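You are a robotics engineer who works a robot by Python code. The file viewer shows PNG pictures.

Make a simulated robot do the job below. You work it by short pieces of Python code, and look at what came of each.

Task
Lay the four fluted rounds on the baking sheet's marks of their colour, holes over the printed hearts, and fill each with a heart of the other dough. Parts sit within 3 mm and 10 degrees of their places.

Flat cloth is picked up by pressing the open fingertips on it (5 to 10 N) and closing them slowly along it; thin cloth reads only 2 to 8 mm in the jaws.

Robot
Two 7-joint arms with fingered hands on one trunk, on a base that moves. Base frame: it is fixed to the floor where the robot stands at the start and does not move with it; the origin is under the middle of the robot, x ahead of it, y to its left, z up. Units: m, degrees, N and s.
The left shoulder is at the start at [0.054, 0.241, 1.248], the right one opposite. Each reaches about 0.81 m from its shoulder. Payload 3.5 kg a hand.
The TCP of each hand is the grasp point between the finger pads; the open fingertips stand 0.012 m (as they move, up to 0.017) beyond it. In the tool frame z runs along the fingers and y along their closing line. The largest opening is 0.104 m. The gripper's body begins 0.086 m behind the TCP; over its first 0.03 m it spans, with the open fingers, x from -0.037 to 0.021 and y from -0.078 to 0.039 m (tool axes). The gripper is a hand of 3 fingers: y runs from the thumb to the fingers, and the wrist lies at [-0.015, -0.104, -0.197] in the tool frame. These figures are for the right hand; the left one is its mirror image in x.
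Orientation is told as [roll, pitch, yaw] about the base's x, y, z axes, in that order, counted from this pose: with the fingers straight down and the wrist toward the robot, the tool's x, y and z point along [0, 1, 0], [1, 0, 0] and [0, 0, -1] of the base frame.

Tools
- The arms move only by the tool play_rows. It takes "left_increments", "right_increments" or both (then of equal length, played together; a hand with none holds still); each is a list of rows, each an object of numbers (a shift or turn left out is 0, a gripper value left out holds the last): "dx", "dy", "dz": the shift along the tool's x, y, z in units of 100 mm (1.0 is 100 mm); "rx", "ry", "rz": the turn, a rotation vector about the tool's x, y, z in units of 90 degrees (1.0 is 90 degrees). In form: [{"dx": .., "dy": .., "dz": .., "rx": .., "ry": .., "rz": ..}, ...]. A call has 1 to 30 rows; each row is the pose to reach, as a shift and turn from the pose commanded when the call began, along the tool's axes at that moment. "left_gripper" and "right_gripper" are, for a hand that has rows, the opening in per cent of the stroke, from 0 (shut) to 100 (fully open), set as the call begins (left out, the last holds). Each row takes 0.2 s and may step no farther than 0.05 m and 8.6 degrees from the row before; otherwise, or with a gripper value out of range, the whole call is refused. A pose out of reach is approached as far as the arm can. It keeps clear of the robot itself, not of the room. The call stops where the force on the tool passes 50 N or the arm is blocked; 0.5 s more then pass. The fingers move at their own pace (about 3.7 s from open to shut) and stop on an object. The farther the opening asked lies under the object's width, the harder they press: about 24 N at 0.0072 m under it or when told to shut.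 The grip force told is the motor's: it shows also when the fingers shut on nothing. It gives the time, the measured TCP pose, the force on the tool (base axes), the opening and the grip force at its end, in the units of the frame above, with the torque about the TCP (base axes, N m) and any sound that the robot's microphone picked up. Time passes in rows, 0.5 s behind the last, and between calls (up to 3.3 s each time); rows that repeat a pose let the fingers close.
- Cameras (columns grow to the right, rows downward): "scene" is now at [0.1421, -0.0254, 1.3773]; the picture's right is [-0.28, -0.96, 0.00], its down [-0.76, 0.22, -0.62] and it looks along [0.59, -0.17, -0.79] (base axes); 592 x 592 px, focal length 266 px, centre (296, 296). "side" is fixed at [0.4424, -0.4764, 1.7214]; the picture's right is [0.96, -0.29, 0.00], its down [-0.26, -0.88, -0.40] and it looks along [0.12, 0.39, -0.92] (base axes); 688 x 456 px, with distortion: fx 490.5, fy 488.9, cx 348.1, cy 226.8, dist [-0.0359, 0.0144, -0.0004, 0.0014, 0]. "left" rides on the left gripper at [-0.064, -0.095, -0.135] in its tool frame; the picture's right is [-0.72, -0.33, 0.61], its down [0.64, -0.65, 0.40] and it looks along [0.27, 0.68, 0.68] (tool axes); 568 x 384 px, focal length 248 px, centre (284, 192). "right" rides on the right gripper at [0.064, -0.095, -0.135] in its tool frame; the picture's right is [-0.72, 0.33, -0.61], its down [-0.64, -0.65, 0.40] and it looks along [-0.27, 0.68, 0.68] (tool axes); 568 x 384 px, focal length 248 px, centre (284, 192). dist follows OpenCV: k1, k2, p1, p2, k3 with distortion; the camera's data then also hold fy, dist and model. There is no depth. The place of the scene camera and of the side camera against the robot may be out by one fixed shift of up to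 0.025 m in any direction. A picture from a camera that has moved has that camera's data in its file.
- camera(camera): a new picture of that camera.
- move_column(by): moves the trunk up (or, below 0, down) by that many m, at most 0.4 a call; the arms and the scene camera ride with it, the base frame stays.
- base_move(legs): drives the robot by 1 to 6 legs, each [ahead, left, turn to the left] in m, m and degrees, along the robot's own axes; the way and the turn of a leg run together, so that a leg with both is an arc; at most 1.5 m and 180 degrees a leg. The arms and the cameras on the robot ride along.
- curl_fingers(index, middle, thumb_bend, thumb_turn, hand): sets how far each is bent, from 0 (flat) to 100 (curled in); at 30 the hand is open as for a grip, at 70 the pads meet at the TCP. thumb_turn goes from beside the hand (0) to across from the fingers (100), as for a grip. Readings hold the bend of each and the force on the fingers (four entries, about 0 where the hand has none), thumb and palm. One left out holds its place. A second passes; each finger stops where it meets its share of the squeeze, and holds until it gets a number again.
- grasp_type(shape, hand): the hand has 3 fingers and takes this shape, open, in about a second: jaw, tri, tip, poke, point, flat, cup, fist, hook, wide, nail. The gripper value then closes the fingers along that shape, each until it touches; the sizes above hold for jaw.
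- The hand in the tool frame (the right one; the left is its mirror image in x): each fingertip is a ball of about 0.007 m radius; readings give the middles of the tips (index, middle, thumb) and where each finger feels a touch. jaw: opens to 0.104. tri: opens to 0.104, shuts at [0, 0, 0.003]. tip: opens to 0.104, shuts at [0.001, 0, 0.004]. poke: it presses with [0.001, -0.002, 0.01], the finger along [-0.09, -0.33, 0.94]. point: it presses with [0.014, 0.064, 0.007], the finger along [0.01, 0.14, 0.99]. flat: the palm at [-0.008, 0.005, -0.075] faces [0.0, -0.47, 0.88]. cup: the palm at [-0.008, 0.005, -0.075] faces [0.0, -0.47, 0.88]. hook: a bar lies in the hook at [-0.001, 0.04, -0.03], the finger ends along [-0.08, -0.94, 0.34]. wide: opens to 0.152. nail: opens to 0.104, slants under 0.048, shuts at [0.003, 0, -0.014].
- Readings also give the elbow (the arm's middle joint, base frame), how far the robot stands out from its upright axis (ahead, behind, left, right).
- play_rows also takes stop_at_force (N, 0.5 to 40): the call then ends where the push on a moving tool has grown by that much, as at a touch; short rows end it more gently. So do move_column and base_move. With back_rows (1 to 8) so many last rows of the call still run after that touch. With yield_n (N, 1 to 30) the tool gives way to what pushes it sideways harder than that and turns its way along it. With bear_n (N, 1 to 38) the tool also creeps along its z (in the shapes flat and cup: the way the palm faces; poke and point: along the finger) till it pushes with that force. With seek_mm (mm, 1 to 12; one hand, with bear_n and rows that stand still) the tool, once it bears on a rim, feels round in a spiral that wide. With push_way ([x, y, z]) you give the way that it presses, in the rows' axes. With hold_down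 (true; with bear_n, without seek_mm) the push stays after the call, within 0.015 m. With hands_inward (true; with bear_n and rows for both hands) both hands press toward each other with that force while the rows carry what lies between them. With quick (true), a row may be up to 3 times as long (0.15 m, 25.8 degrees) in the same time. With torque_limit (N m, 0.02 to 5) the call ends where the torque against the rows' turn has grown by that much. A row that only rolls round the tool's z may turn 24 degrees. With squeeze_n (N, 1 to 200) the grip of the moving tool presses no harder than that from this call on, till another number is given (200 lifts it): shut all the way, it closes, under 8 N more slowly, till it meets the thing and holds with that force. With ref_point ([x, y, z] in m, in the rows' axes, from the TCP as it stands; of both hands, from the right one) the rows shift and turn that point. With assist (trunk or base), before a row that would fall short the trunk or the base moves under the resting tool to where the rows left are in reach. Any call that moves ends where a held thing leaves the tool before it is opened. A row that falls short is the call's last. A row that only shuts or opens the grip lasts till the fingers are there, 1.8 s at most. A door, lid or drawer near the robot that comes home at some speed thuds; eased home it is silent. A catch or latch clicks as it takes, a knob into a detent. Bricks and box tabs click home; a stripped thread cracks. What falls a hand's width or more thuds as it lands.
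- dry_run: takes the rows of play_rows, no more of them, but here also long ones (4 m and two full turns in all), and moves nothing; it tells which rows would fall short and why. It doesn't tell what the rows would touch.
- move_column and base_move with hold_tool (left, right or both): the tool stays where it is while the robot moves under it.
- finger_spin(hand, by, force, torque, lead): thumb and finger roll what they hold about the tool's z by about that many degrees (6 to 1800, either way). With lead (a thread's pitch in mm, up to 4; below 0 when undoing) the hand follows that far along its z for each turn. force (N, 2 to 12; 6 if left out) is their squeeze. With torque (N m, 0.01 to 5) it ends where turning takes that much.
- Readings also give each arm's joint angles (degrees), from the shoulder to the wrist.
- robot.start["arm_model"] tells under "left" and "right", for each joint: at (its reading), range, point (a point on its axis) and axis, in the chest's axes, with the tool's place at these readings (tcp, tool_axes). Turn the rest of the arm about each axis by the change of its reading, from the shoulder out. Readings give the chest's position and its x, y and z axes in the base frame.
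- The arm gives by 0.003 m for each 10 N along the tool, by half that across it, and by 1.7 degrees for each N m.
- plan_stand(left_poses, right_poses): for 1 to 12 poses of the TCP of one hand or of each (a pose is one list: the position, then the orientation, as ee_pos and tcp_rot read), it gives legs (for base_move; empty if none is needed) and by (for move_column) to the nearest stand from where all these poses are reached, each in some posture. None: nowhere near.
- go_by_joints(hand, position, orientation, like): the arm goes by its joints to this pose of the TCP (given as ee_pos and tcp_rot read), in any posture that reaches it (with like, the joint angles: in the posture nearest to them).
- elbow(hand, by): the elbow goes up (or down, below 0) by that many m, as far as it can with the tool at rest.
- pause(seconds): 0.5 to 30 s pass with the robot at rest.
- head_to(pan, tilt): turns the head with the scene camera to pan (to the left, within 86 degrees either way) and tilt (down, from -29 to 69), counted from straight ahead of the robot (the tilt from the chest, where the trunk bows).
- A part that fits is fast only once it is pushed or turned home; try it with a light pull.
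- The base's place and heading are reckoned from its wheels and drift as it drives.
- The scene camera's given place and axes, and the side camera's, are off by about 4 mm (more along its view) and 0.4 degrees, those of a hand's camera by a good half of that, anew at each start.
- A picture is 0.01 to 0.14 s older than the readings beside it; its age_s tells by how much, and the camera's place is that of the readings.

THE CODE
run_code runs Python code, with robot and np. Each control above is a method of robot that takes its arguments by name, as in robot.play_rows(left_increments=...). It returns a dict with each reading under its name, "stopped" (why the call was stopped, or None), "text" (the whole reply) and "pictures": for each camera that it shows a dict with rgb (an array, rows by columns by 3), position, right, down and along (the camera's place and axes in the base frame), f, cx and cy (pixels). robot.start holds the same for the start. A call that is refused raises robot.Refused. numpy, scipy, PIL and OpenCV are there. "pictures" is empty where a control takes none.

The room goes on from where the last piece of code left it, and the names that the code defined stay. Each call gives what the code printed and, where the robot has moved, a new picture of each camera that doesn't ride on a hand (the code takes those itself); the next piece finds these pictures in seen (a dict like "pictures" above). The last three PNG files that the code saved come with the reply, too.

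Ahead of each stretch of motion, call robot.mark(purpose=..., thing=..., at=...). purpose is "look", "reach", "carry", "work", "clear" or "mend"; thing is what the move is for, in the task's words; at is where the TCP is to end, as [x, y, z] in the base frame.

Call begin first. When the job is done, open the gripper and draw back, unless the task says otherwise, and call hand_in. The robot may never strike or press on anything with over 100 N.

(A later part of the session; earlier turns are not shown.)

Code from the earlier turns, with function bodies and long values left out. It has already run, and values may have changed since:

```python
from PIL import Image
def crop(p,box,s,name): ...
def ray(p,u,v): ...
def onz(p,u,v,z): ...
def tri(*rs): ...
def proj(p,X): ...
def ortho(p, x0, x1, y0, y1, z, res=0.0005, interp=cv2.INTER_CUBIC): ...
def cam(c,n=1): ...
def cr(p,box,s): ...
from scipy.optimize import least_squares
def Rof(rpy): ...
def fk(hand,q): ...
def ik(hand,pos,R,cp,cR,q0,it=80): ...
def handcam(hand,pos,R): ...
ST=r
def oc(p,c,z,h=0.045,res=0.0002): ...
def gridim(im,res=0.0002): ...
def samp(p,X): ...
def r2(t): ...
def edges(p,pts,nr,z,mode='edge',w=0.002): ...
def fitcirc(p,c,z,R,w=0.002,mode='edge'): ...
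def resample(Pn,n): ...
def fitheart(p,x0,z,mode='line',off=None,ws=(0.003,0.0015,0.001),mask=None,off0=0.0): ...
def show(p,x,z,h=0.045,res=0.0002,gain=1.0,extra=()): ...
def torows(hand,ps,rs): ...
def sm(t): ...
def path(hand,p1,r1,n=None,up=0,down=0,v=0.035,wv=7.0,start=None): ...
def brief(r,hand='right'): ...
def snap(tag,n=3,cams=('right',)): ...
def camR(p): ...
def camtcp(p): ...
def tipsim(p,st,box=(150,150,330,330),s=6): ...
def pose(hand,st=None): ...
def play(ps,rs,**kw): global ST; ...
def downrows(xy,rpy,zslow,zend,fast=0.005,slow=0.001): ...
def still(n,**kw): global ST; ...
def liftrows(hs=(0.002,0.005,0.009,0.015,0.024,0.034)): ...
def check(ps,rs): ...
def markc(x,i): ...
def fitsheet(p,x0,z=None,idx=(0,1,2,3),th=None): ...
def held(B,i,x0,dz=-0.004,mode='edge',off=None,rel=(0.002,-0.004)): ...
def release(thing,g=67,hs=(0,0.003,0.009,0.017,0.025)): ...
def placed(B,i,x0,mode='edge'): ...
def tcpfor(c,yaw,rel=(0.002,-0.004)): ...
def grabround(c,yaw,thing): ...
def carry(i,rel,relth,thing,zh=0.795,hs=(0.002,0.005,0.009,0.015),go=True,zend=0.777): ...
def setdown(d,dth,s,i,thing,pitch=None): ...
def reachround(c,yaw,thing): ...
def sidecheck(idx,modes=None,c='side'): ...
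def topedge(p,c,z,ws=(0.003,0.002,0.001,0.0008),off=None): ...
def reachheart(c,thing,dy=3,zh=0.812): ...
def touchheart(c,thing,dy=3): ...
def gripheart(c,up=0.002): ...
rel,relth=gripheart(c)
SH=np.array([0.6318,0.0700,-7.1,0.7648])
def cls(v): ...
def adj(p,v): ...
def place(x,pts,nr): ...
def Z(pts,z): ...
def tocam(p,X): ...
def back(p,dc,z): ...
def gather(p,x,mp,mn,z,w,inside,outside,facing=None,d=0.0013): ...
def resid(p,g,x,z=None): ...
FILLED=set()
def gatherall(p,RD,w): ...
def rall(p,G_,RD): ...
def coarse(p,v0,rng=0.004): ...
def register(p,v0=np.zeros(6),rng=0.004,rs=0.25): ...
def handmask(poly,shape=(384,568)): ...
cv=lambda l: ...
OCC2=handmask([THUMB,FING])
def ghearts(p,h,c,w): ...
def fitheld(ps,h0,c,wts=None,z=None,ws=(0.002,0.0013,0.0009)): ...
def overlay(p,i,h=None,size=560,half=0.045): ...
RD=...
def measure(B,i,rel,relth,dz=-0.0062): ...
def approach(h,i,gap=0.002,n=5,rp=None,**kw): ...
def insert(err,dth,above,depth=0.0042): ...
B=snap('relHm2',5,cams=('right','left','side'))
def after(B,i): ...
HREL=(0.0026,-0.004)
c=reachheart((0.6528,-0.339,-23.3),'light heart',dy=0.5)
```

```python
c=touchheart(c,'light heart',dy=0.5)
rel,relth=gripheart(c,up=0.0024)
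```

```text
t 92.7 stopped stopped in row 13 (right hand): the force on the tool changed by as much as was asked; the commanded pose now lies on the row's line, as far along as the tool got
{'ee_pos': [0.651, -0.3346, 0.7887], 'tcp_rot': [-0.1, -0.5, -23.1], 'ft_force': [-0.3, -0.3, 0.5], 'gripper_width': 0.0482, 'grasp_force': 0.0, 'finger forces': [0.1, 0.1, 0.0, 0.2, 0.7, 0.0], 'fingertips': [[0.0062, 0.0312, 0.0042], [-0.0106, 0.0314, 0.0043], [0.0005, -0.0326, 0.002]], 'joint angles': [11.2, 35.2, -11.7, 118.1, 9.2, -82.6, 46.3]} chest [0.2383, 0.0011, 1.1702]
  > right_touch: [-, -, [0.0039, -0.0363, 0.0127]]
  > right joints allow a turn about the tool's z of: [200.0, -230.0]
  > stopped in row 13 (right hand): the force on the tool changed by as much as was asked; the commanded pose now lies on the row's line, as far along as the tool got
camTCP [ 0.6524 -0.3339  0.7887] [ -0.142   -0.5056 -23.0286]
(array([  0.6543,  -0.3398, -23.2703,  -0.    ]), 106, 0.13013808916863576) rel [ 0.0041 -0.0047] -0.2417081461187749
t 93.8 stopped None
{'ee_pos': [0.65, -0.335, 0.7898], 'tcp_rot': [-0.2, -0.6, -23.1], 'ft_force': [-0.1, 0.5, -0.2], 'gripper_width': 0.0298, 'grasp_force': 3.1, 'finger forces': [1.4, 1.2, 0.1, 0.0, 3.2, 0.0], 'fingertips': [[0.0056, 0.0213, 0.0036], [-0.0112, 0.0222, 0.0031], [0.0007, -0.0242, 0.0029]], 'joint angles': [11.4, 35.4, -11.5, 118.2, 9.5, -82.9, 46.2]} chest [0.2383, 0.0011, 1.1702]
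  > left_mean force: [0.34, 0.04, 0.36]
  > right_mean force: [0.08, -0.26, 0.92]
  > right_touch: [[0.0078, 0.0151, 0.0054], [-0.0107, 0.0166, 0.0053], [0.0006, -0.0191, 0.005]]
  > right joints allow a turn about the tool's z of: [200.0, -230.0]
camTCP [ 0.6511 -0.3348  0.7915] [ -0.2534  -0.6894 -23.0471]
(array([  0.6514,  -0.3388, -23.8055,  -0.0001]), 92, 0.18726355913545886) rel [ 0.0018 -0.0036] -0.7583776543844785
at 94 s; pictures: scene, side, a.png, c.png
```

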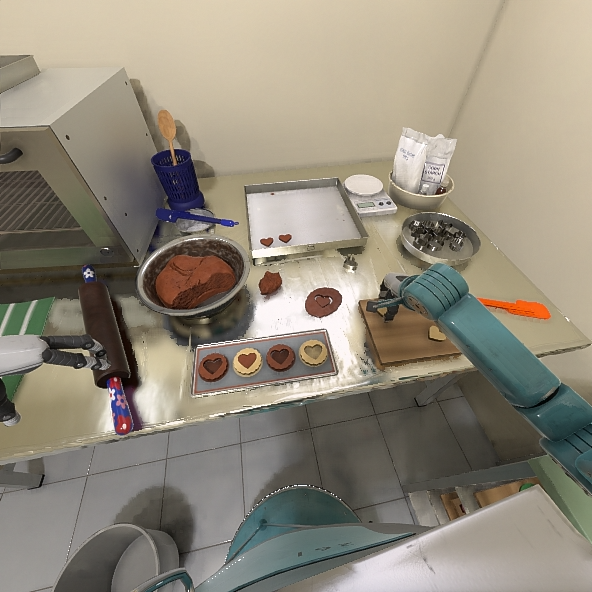

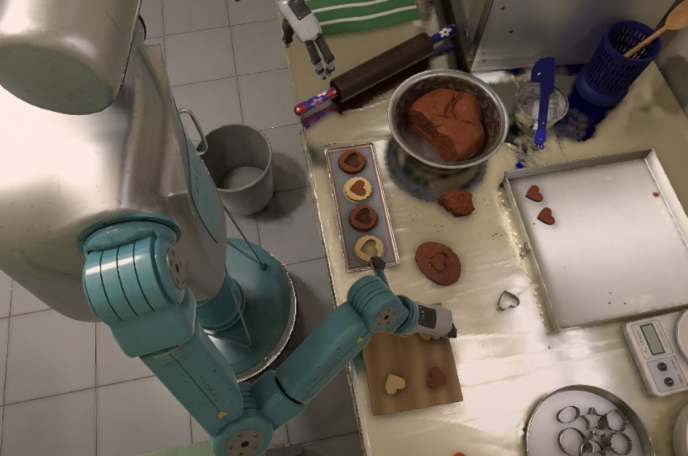

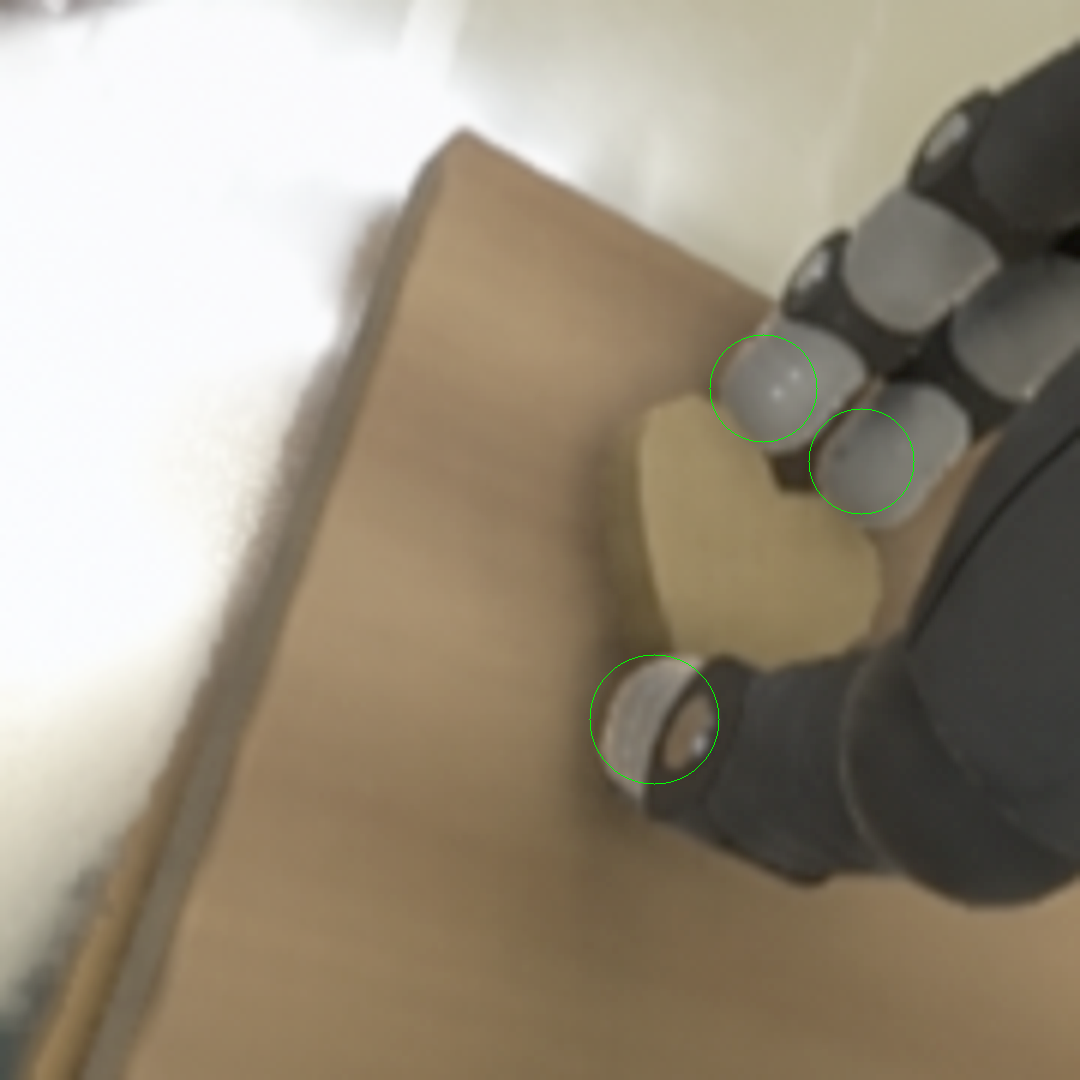

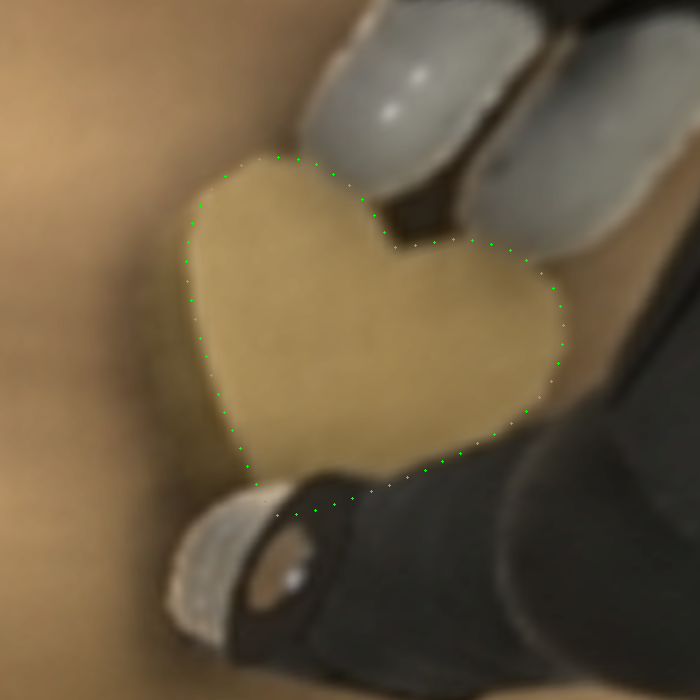

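```python
rp=pose('right')[1][:2]
carry(0,rel,relth,'light heart',zh=0.80,hs=(0.003,0.008),zend=0.786)
B=snap('hoverHm1',5,cams=('right','left','side'));Image.fromarray(tipsim(B['right'],ST)).save('a.png')
h,hr=measure(B,0,rel,relth,-0.0066)
```

```text
18 [0.6304 0.0738] -6.341622345615521
t 97.8 stopped None
{'ee_pos': [0.63, 0.0753, 0.8009], 'tcp_rot': [0.1, -0.7, -6.3], 'ft_force': [-0.2, 0.6, 0.7], 'gripper_width': 0.0273, 'grasp_force': 3.6, 'finger forces': [2.0, 1.9, 0.0, 0.1, 3.4, 0.1], 'fingertips': [[0.0072, 0.0202, 0.0039], [-0.0112, 0.0217, 0.0054], [0.0007, -0.0242, 0.0029]], 'joint angles': [44.1, -5.0, -67.4, 92.6, -5.7, -99.7, 71.8]} chest [0.2386, 0.0011, 1.17]
  > right_touch: [[0.0083, 0.0148, 0.0062], [-0.0104, 0.015, 0.006], [-0.0002, -0.0202, 0.0065]]
  > right joints allow a turn about the tool's z of: [20.0, -160.0]
camTCP [0.6304 0.0755 0.8016] [ 0.1586 -0.7125 -6.3149]
reg [(629, np.float64(0.15)), (439, np.float64(0.19)), (490, np.float64(0.15))] [ 1.1 -1.5 -1.5]
R fixed z err mm [-0.17  0.55] deg -1.49 bottom over top 13.07 dz -6.6 ([[39, 25, 30]], np.float64(0.178))
R free err mm [-0.47  0.71] deg -1.45 bottom over top 13.48 dz -6.19 ([[39, 25, 30]], np.float64(0.155))
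L fixed err mm [ 0.13 -0.01] deg 5.23 bottom over top 13.07 dz -6.6 ([[16, 26, 6]], np.float64(0.203))
S fixed err mm [-0.51  0.69] deg -0.8 bottom over top 13.07 dz -6.6 ([[23, 36, 40]], np.float64(0.292))
all err mm [-0.43  0.62] deg -1.59 bottom over top 13.33 dz -6.34 ([[39, 25, 30], [15, 31, 6], [22, 36, 40]], np.float64(0.154))
at 98 s; pictures: scene, side, a.png, b.png
```

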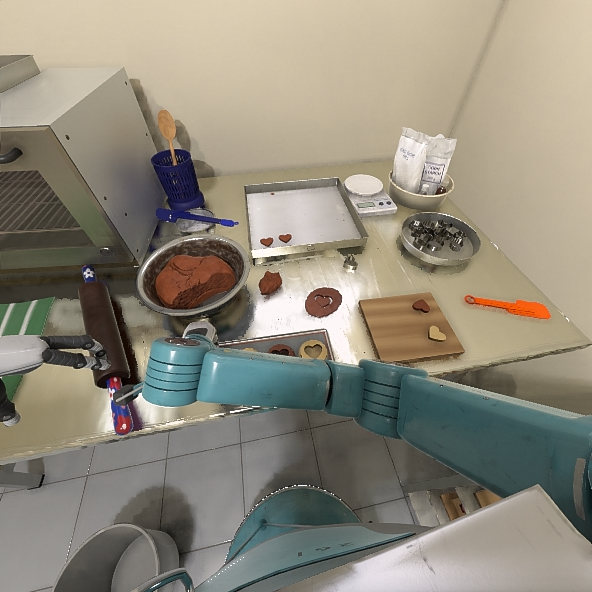

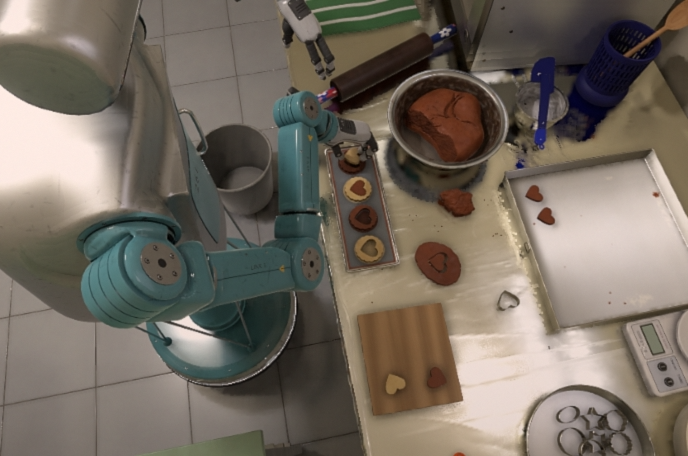

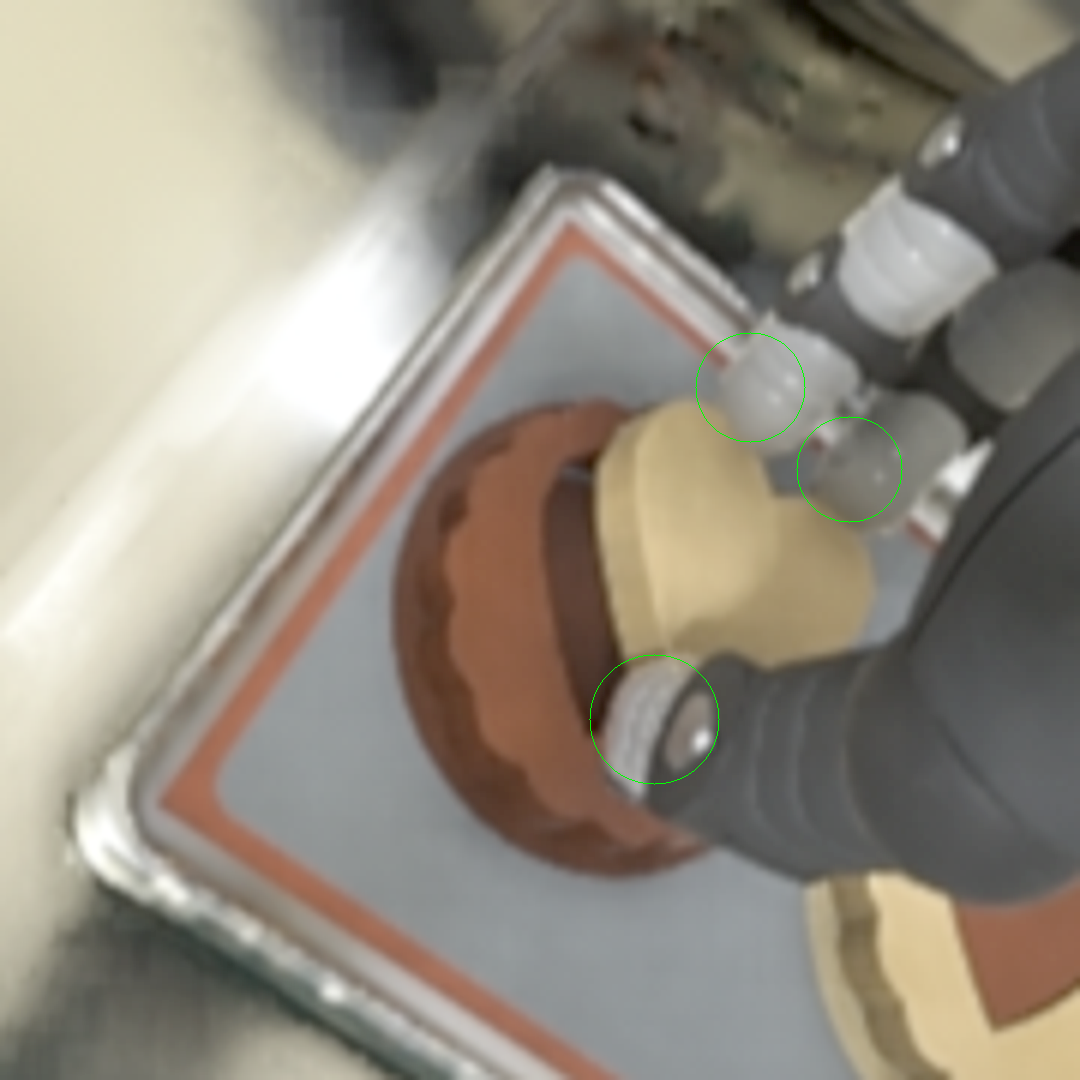

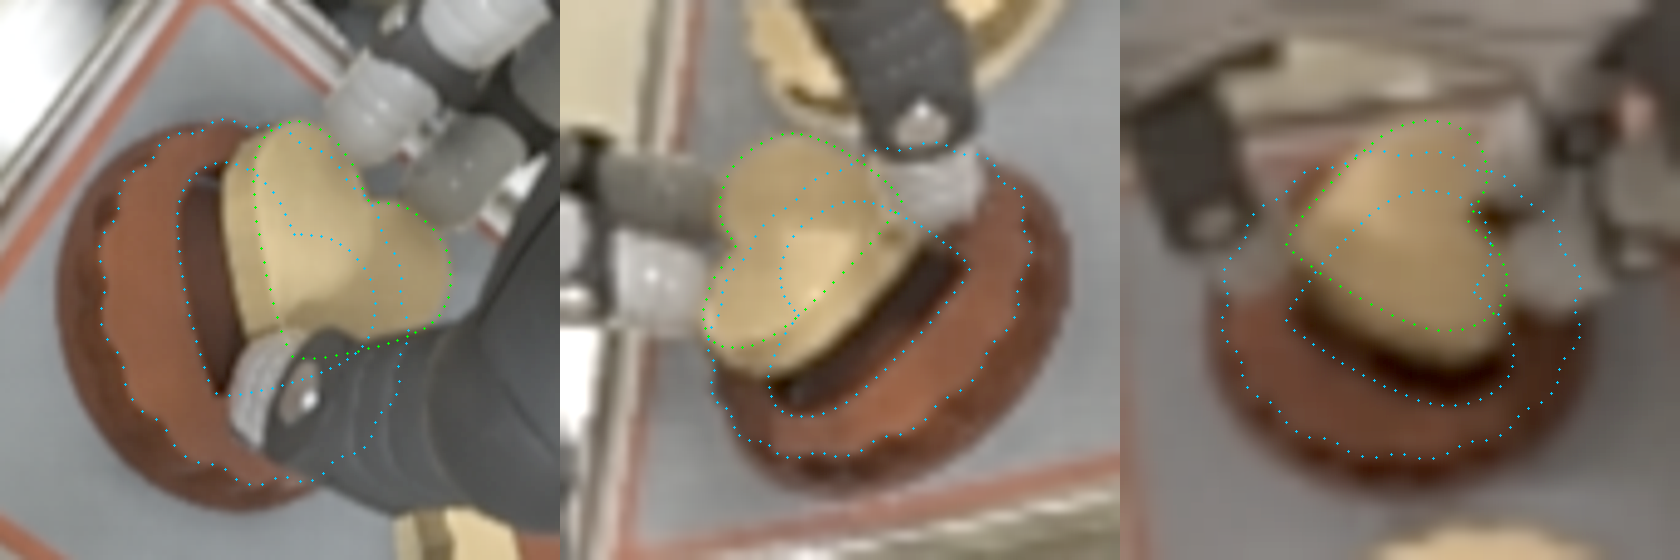

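```python
h[3]+=0.2
approach(h,0,gap=0.0022,n=4)
B=snap('nearHm1',5,cams=('right','left','side'));h,hr=measure(B,0,rel,relth,-0.0066)
```

```text
move [  0.43  -0.62 -11.13] [0.   0.   1.39]
t 98.9 stopped None
{'ee_pos': [0.632, 0.0725, 0.7903], 'tcp_rot': [0.1, -0.8, -5.0], 'ft_force': [-0.3, 0.0, -0.2], 'gripper_width': 0.0273, 'grasp_force': 3.4, 'finger forces': [1.9, 1.8, 0.0, 0.0, 3.5, 0.0], 'fingertips': [[0.0072, 0.0202, 0.0039], [-0.0112, 0.0217, 0.0054], [0.0007, -0.0242, 0.0029]], 'joint angles': [48.7, -2.2, -73.4, 91.9, 0.3, -97.4, 77.5]} chest [0.2381, -0.0007, 1.1709]
  > right_touch: [[0.0074, 0.0147, 0.0061], [-0.0115, 0.0145, 0.0055], [-0.0004, -0.0186, 0.0063]]
  > right joints allow a turn about the tool's z of: [30.0, -160.0]
camTCP [0.6322 0.074  0.7891] [ 0.2917 -0.8692 -5.024 ]
reg [(545, np.float64(0.12)), (406, np.float64(0.17)), (446, np.float64(0.13))] [ 0.5 -1.2 -0.3]
R fixed z err mm [ 1.02 -0.7 ] deg -0.62 bottom over top 1.75 dz -6.6 ([[28, 26, 30]], np.float64(0.145))
R free err mm [ 0.61 -0.45] deg -0.75 bottom over top 2.33 dz -6.02 ([[28, 26, 30]], np.float64(0.149))
L fixed err mm [ 0.68 -1.04] deg -1.64 bottom over top 1.75 dz -6.6 ([[33, 32, 17]], np.float64(0.276))
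S fixed err mm [-0.22 -1.18] deg 2.45 bottom over top 1.75 dz -6.6 ([[39, 36, 9]], np.float64(0.23))
all err mm [ 0.54 -0.93] deg -0.4 bottom over top 1.81 dz -6.54 ([[27, 26, 30], [33, 31, 18], [40, 38, 12]], np.float64(0.173))
at 99 s; pictures: scene, side, b.png
```

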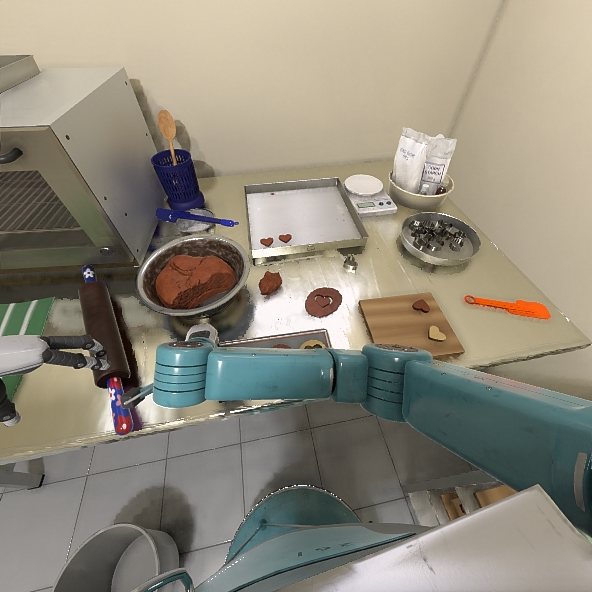

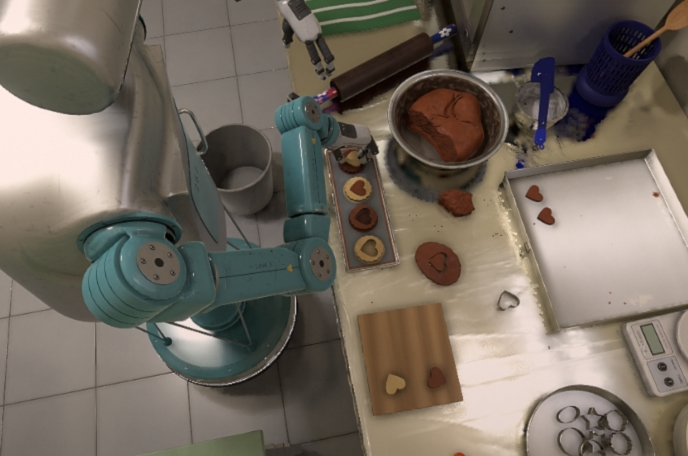

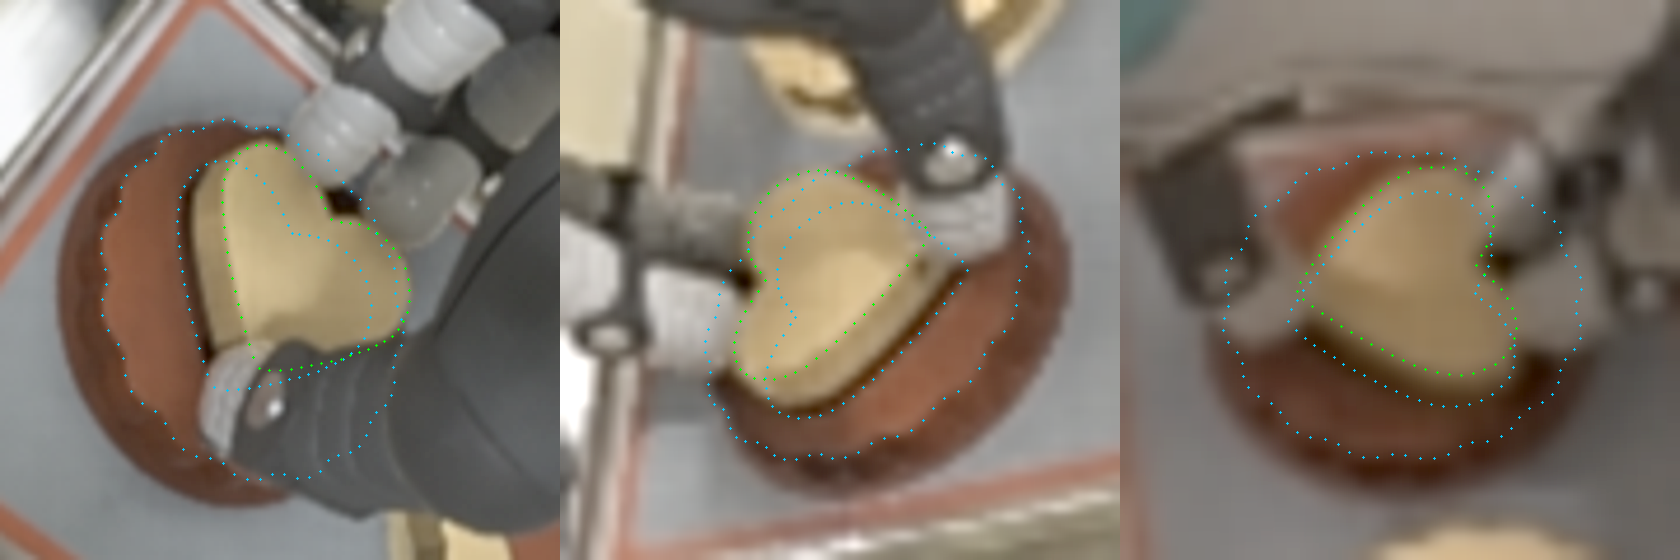

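```python
insert((0.6,-0.8),-0.45,1.85,depth=0.0045)
B=snap('inHm1',5,cams=('right','left','side'));h,hr=measure(B,0,rel,relth,-0.0066);Image.fromarray(tipsim(B['right'],ST)).save('a.png')
```

```text
t 101.3 stopped stopped in row 9 (right hand): the force on the tool changed by as much as was asked; the commanded pose now lies on the row's line, as far along as the tool got
{'ee_pos': [0.6299, 0.0734, 0.7859], 'tcp_rot': [0.1, -0.7, -4.5], 'ft_force': [-0.4, -1.5, 0.1], 'gripper_width': 0.0277, 'grasp_force': 3.0, 'finger forces': [1.9, 2.0, 0.0, 0.0, 3.9, 0.1], 'fingertips': [[0.0072, 0.0202, 0.0039], [-0.0112, 0.0217, 0.0054], [0.0007, -0.0242, 0.0029]], 'joint angles': [51.1, -1.5, -76.4, 91.5, 3.3, -96.5, 80.2]} chest [0.2378, -0.0007, 1.1709]
  > right_touch: [[0.0082, 0.0145, 0.0064], [-0.011, 0.015, 0.0059], [0.0006, -0.0196, 0.0059]]
  > right joints allow a turn about the tool's z of: [40.0, -160.0]
  > stopped in row 9 (right hand): the force on the tool changed by as much as was asked; the commanded pose now lies on the row's line, as far along as the tool got
camTCP [0.6311 0.0741 0.788 ] [ 0.1505 -0.8779 -4.439 ]
reg [(482, np.float64(0.1)), (357, np.float64(0.15)), (468, np.float64(0.15))] [ 1.4 -0.4 -2.6]
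R fixed z err mm [0.71 0.13] deg -0.63 bottom over top -1.95 dz -6.6 ([[24, 26, 29]], np.float64(0.16))
R free err mm [ 1.46 -0.29] deg -0.59 bottom over top -2.98 dz -7.64 ([[23, 26, 30]], np.float64(0.161))
L fixed err mm [ 0.48 -0.79] deg 0.79 bottom over top -1.95 dz -6.6 ([[24, 32, 39]], np.float64(0.342))
S fixed err mm [-0.01  0.36] deg 2.96 bottom over top -1.95 dz -6.6 ([[36, 33, 16]], np.float64(0.236))
all err mm [-0.04  0.16] deg 0.22 bottom over top -1.18 dz -5.83 ([[24, 25, 29], [24, 36, 39], [37, 34, 18]], np.float64(0.184))
at 101 s; pictures: scene, side, b.png, a.png
```

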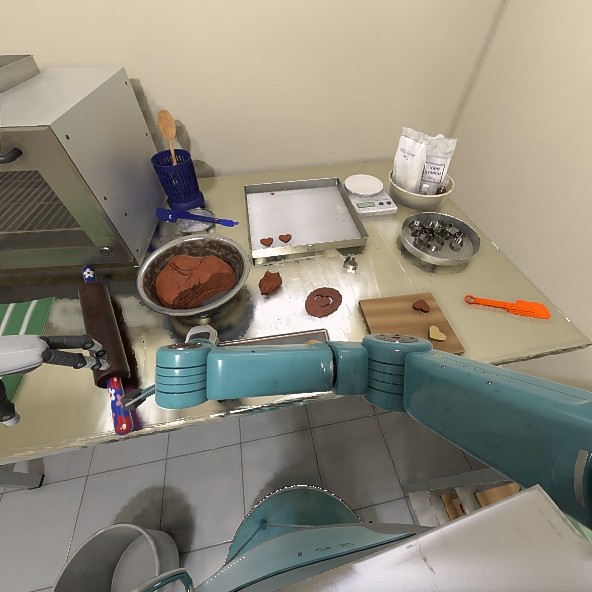

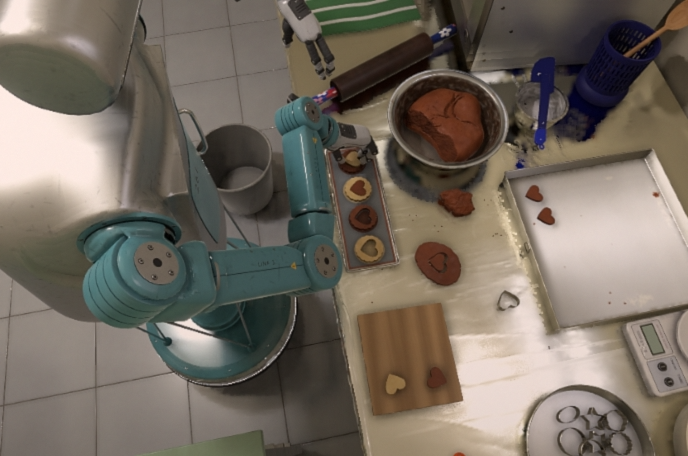

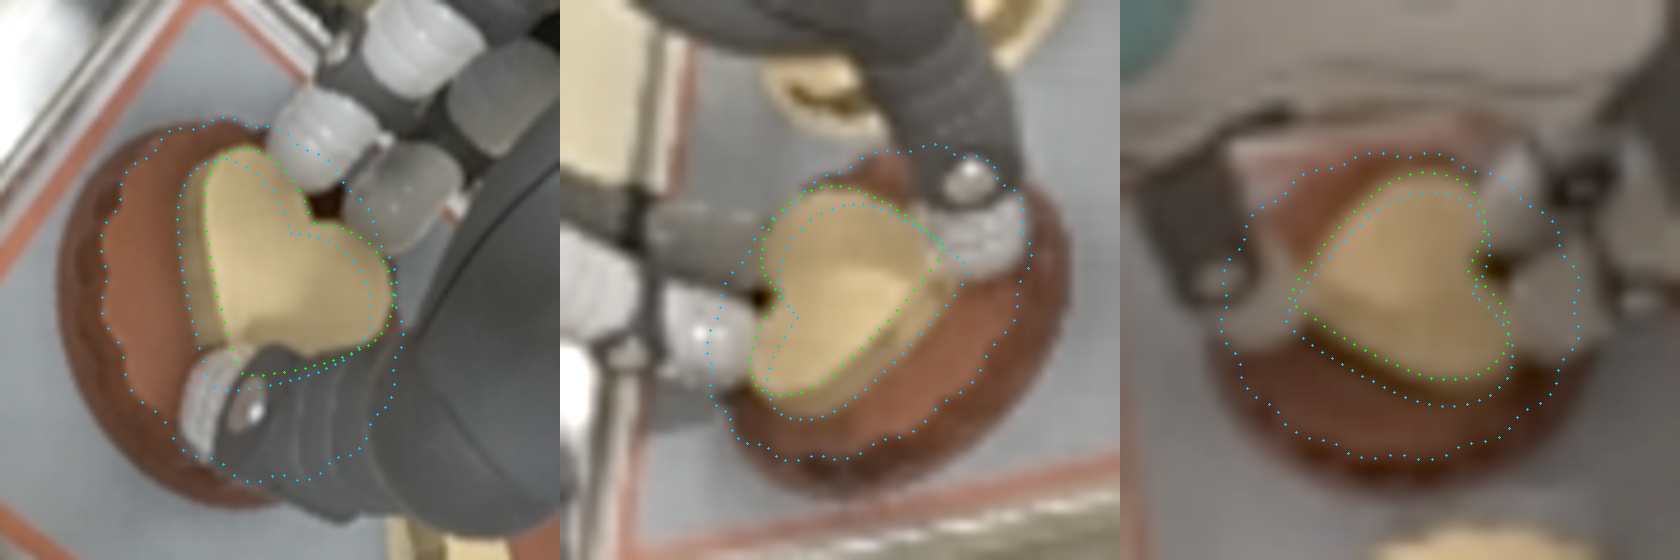

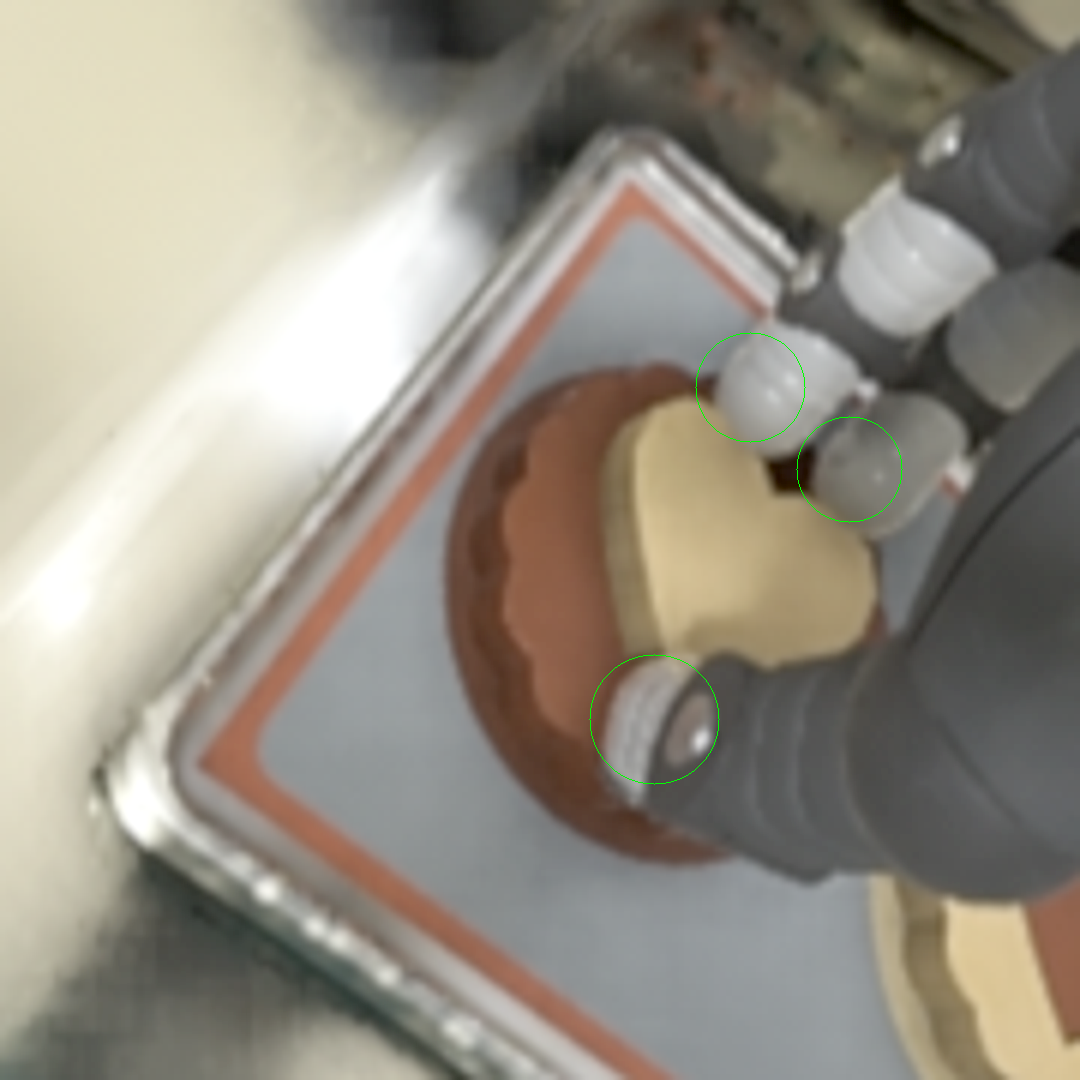

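```python
print(ST['right_elbow'])
release('light heart',g=36,hs=(0.0005,0.0007,0.001,0.004,0.01,0.018,0.025))
B=snap('relHm1',5,cams=('right','left','side'));Image.fromarray(tipsim(B['right'],ST)).save('a.png');crop(B['left'],(280,90,390,200),8,'b.png')
after(B,0)
cL2=(0.5612,-0.418,-78.3)
xy=tcpfor(cL2,-78,HREL);ps,rs=path('right',[*xy,0.812],[0,-1.0,-77.8],up=0.045,down=0.035,wv=7.5)
print(robot.dry_run(right_increments=torows('right',ps+[np.r_[xy,0.789]],rs+[rs[-1]]))['text'])
```

```text
[0.4632, -0.2019, 0.9477]
t 103.9 stopped None
{'ee_pos': [0.63, 0.0746, 0.8098], 'tcp_rot': [0.1, -0.7, -4.5], 'ft_force': [0.6, 0.2, 0.7], 'gripper_width': 0.0353, 'grasp_force': 0.1, 'finger forces': [0.0, 0.1, 0.0, 0.1, 0.0, 0.0], 'fingertips': [[0.0057, 0.0266, 0.0033], [-0.011, 0.0262, 0.0052], [-0.0002, -0.0274, 0.0033]], 'joint angles': [53.9, -1.5, -76.2, 94.3, 6.0, -100.0, 80.5]} chest [0.2377, -0.0006, 1.1714]
  > right joints allow a turn about the tool's z of: [30.0, -160.0]
camTCP [0.6323 0.0745 0.8113] [ 0.0655 -0.8717 -4.4233]
round 0 [ 0.5  -0.02] 0.67
every row is in reach
right fingertips at the last pose, as now bent (base frame): [[0.573, -0.44, 0.785], [0.556, -0.443, 0.784], [0.556, -0.389, 0.785]]
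at 104 s; pictures: scene, side, a.png, b.png
```

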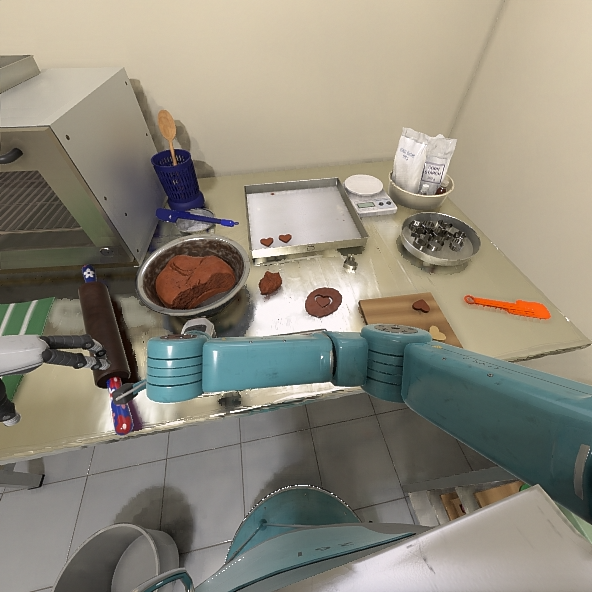

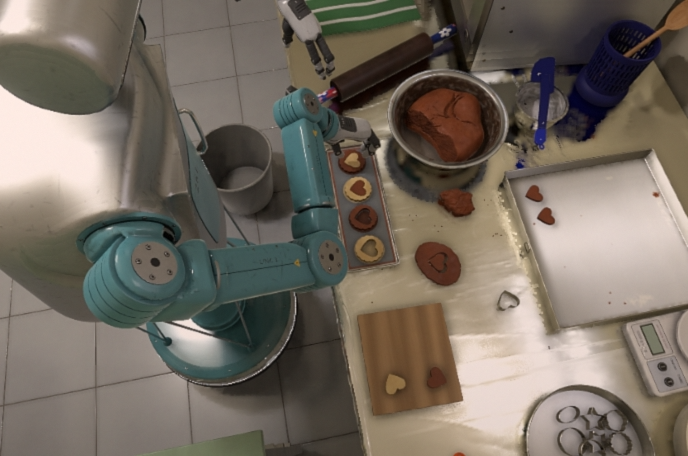

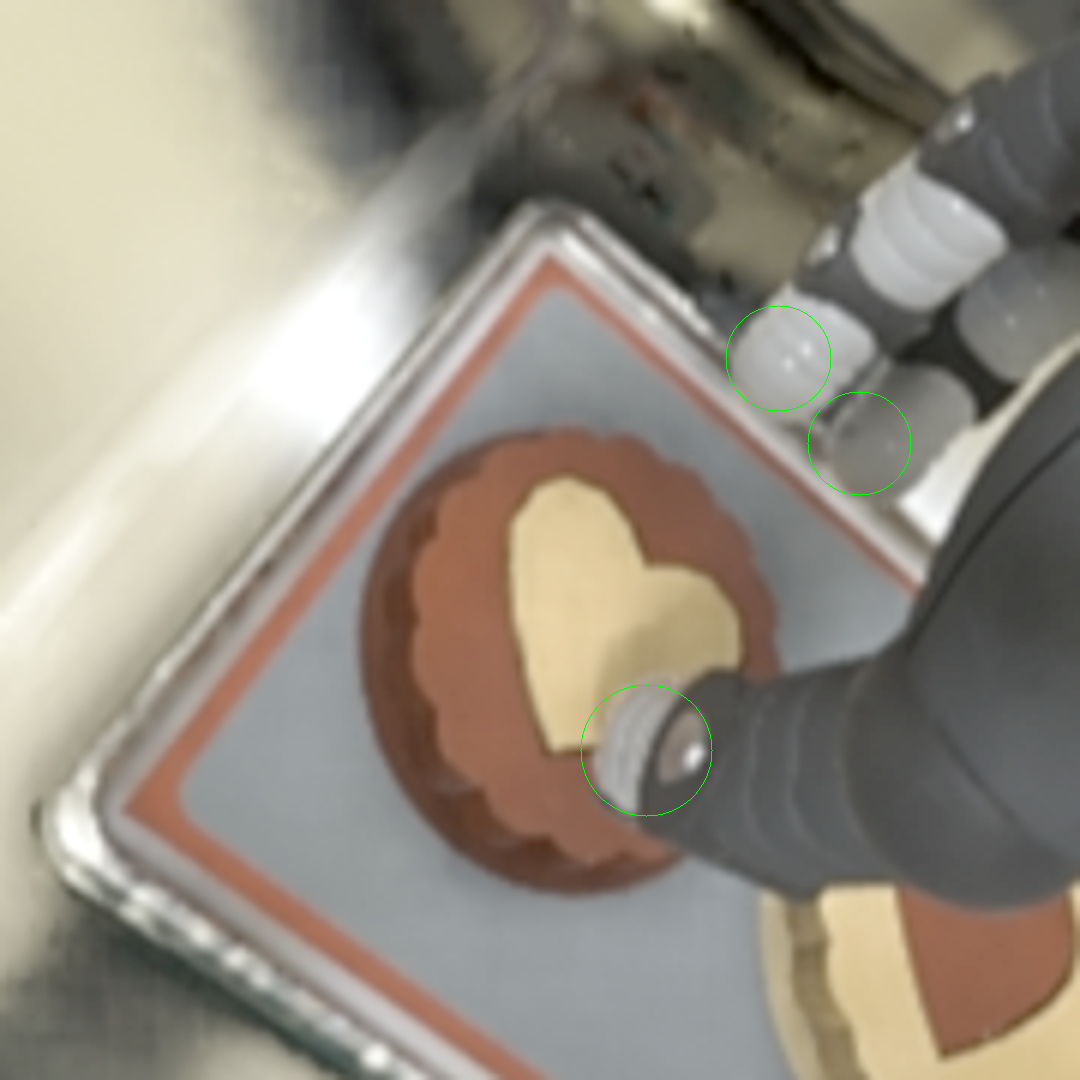

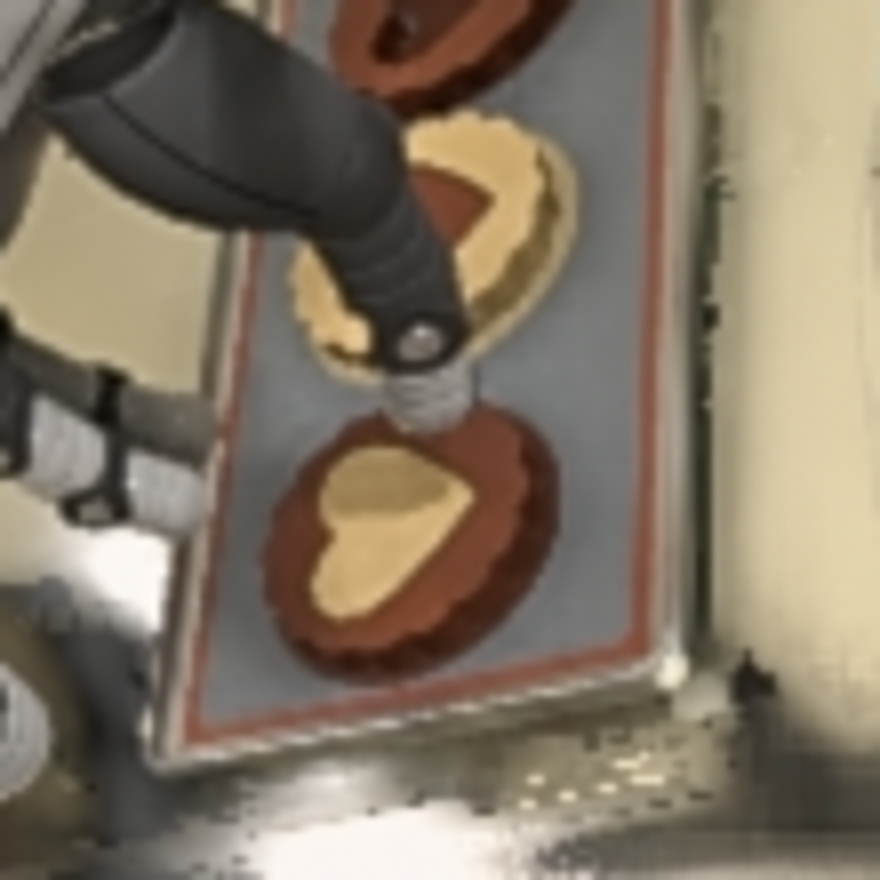

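```python
c=reachheart(cL2,'light heart',dy=0.5);print(ST['right_elbow'])
```

```text
18 [ 0.5646 -0.4146]
t 107.9 stopped None
{'ee_pos': [0.562, -0.4145, 0.8129], 'tcp_rot': [-0.1, -0.9, -77.8], 'ft_force': [-0.1, -0.6, -0.3], 'gripper_width': 0.0457, 'grasp_force': 0.0, 'finger forces': [0.1, 0.0, 0.0, 0.1, 0.0, 0.0], 'fingertips': [[0.006, 0.0306, 0.0041], [-0.0114, 0.0316, 0.0059], [-0.0002, -0.0333, 0.0034]], 'joint angles': [73.7, 72.0, -96.3, 125.1, 39.3, -98.6, 138.2]} chest [0.2378, -0.0006, 1.1711]
  > right joints allow a turn about the tool's z of: [50.0, -90.0]
camTCP [ 0.5631 -0.4161  0.8131] [ -0.11    -0.9909 -77.7143]
(array([  0.5602,  -0.4175, -78.6001,  -0.0001]), 107, 0.09741018852120978)
[0.366, -0.5151, 1.1147]
at 108 s; pictures: scene, side, a.png, c.png
```

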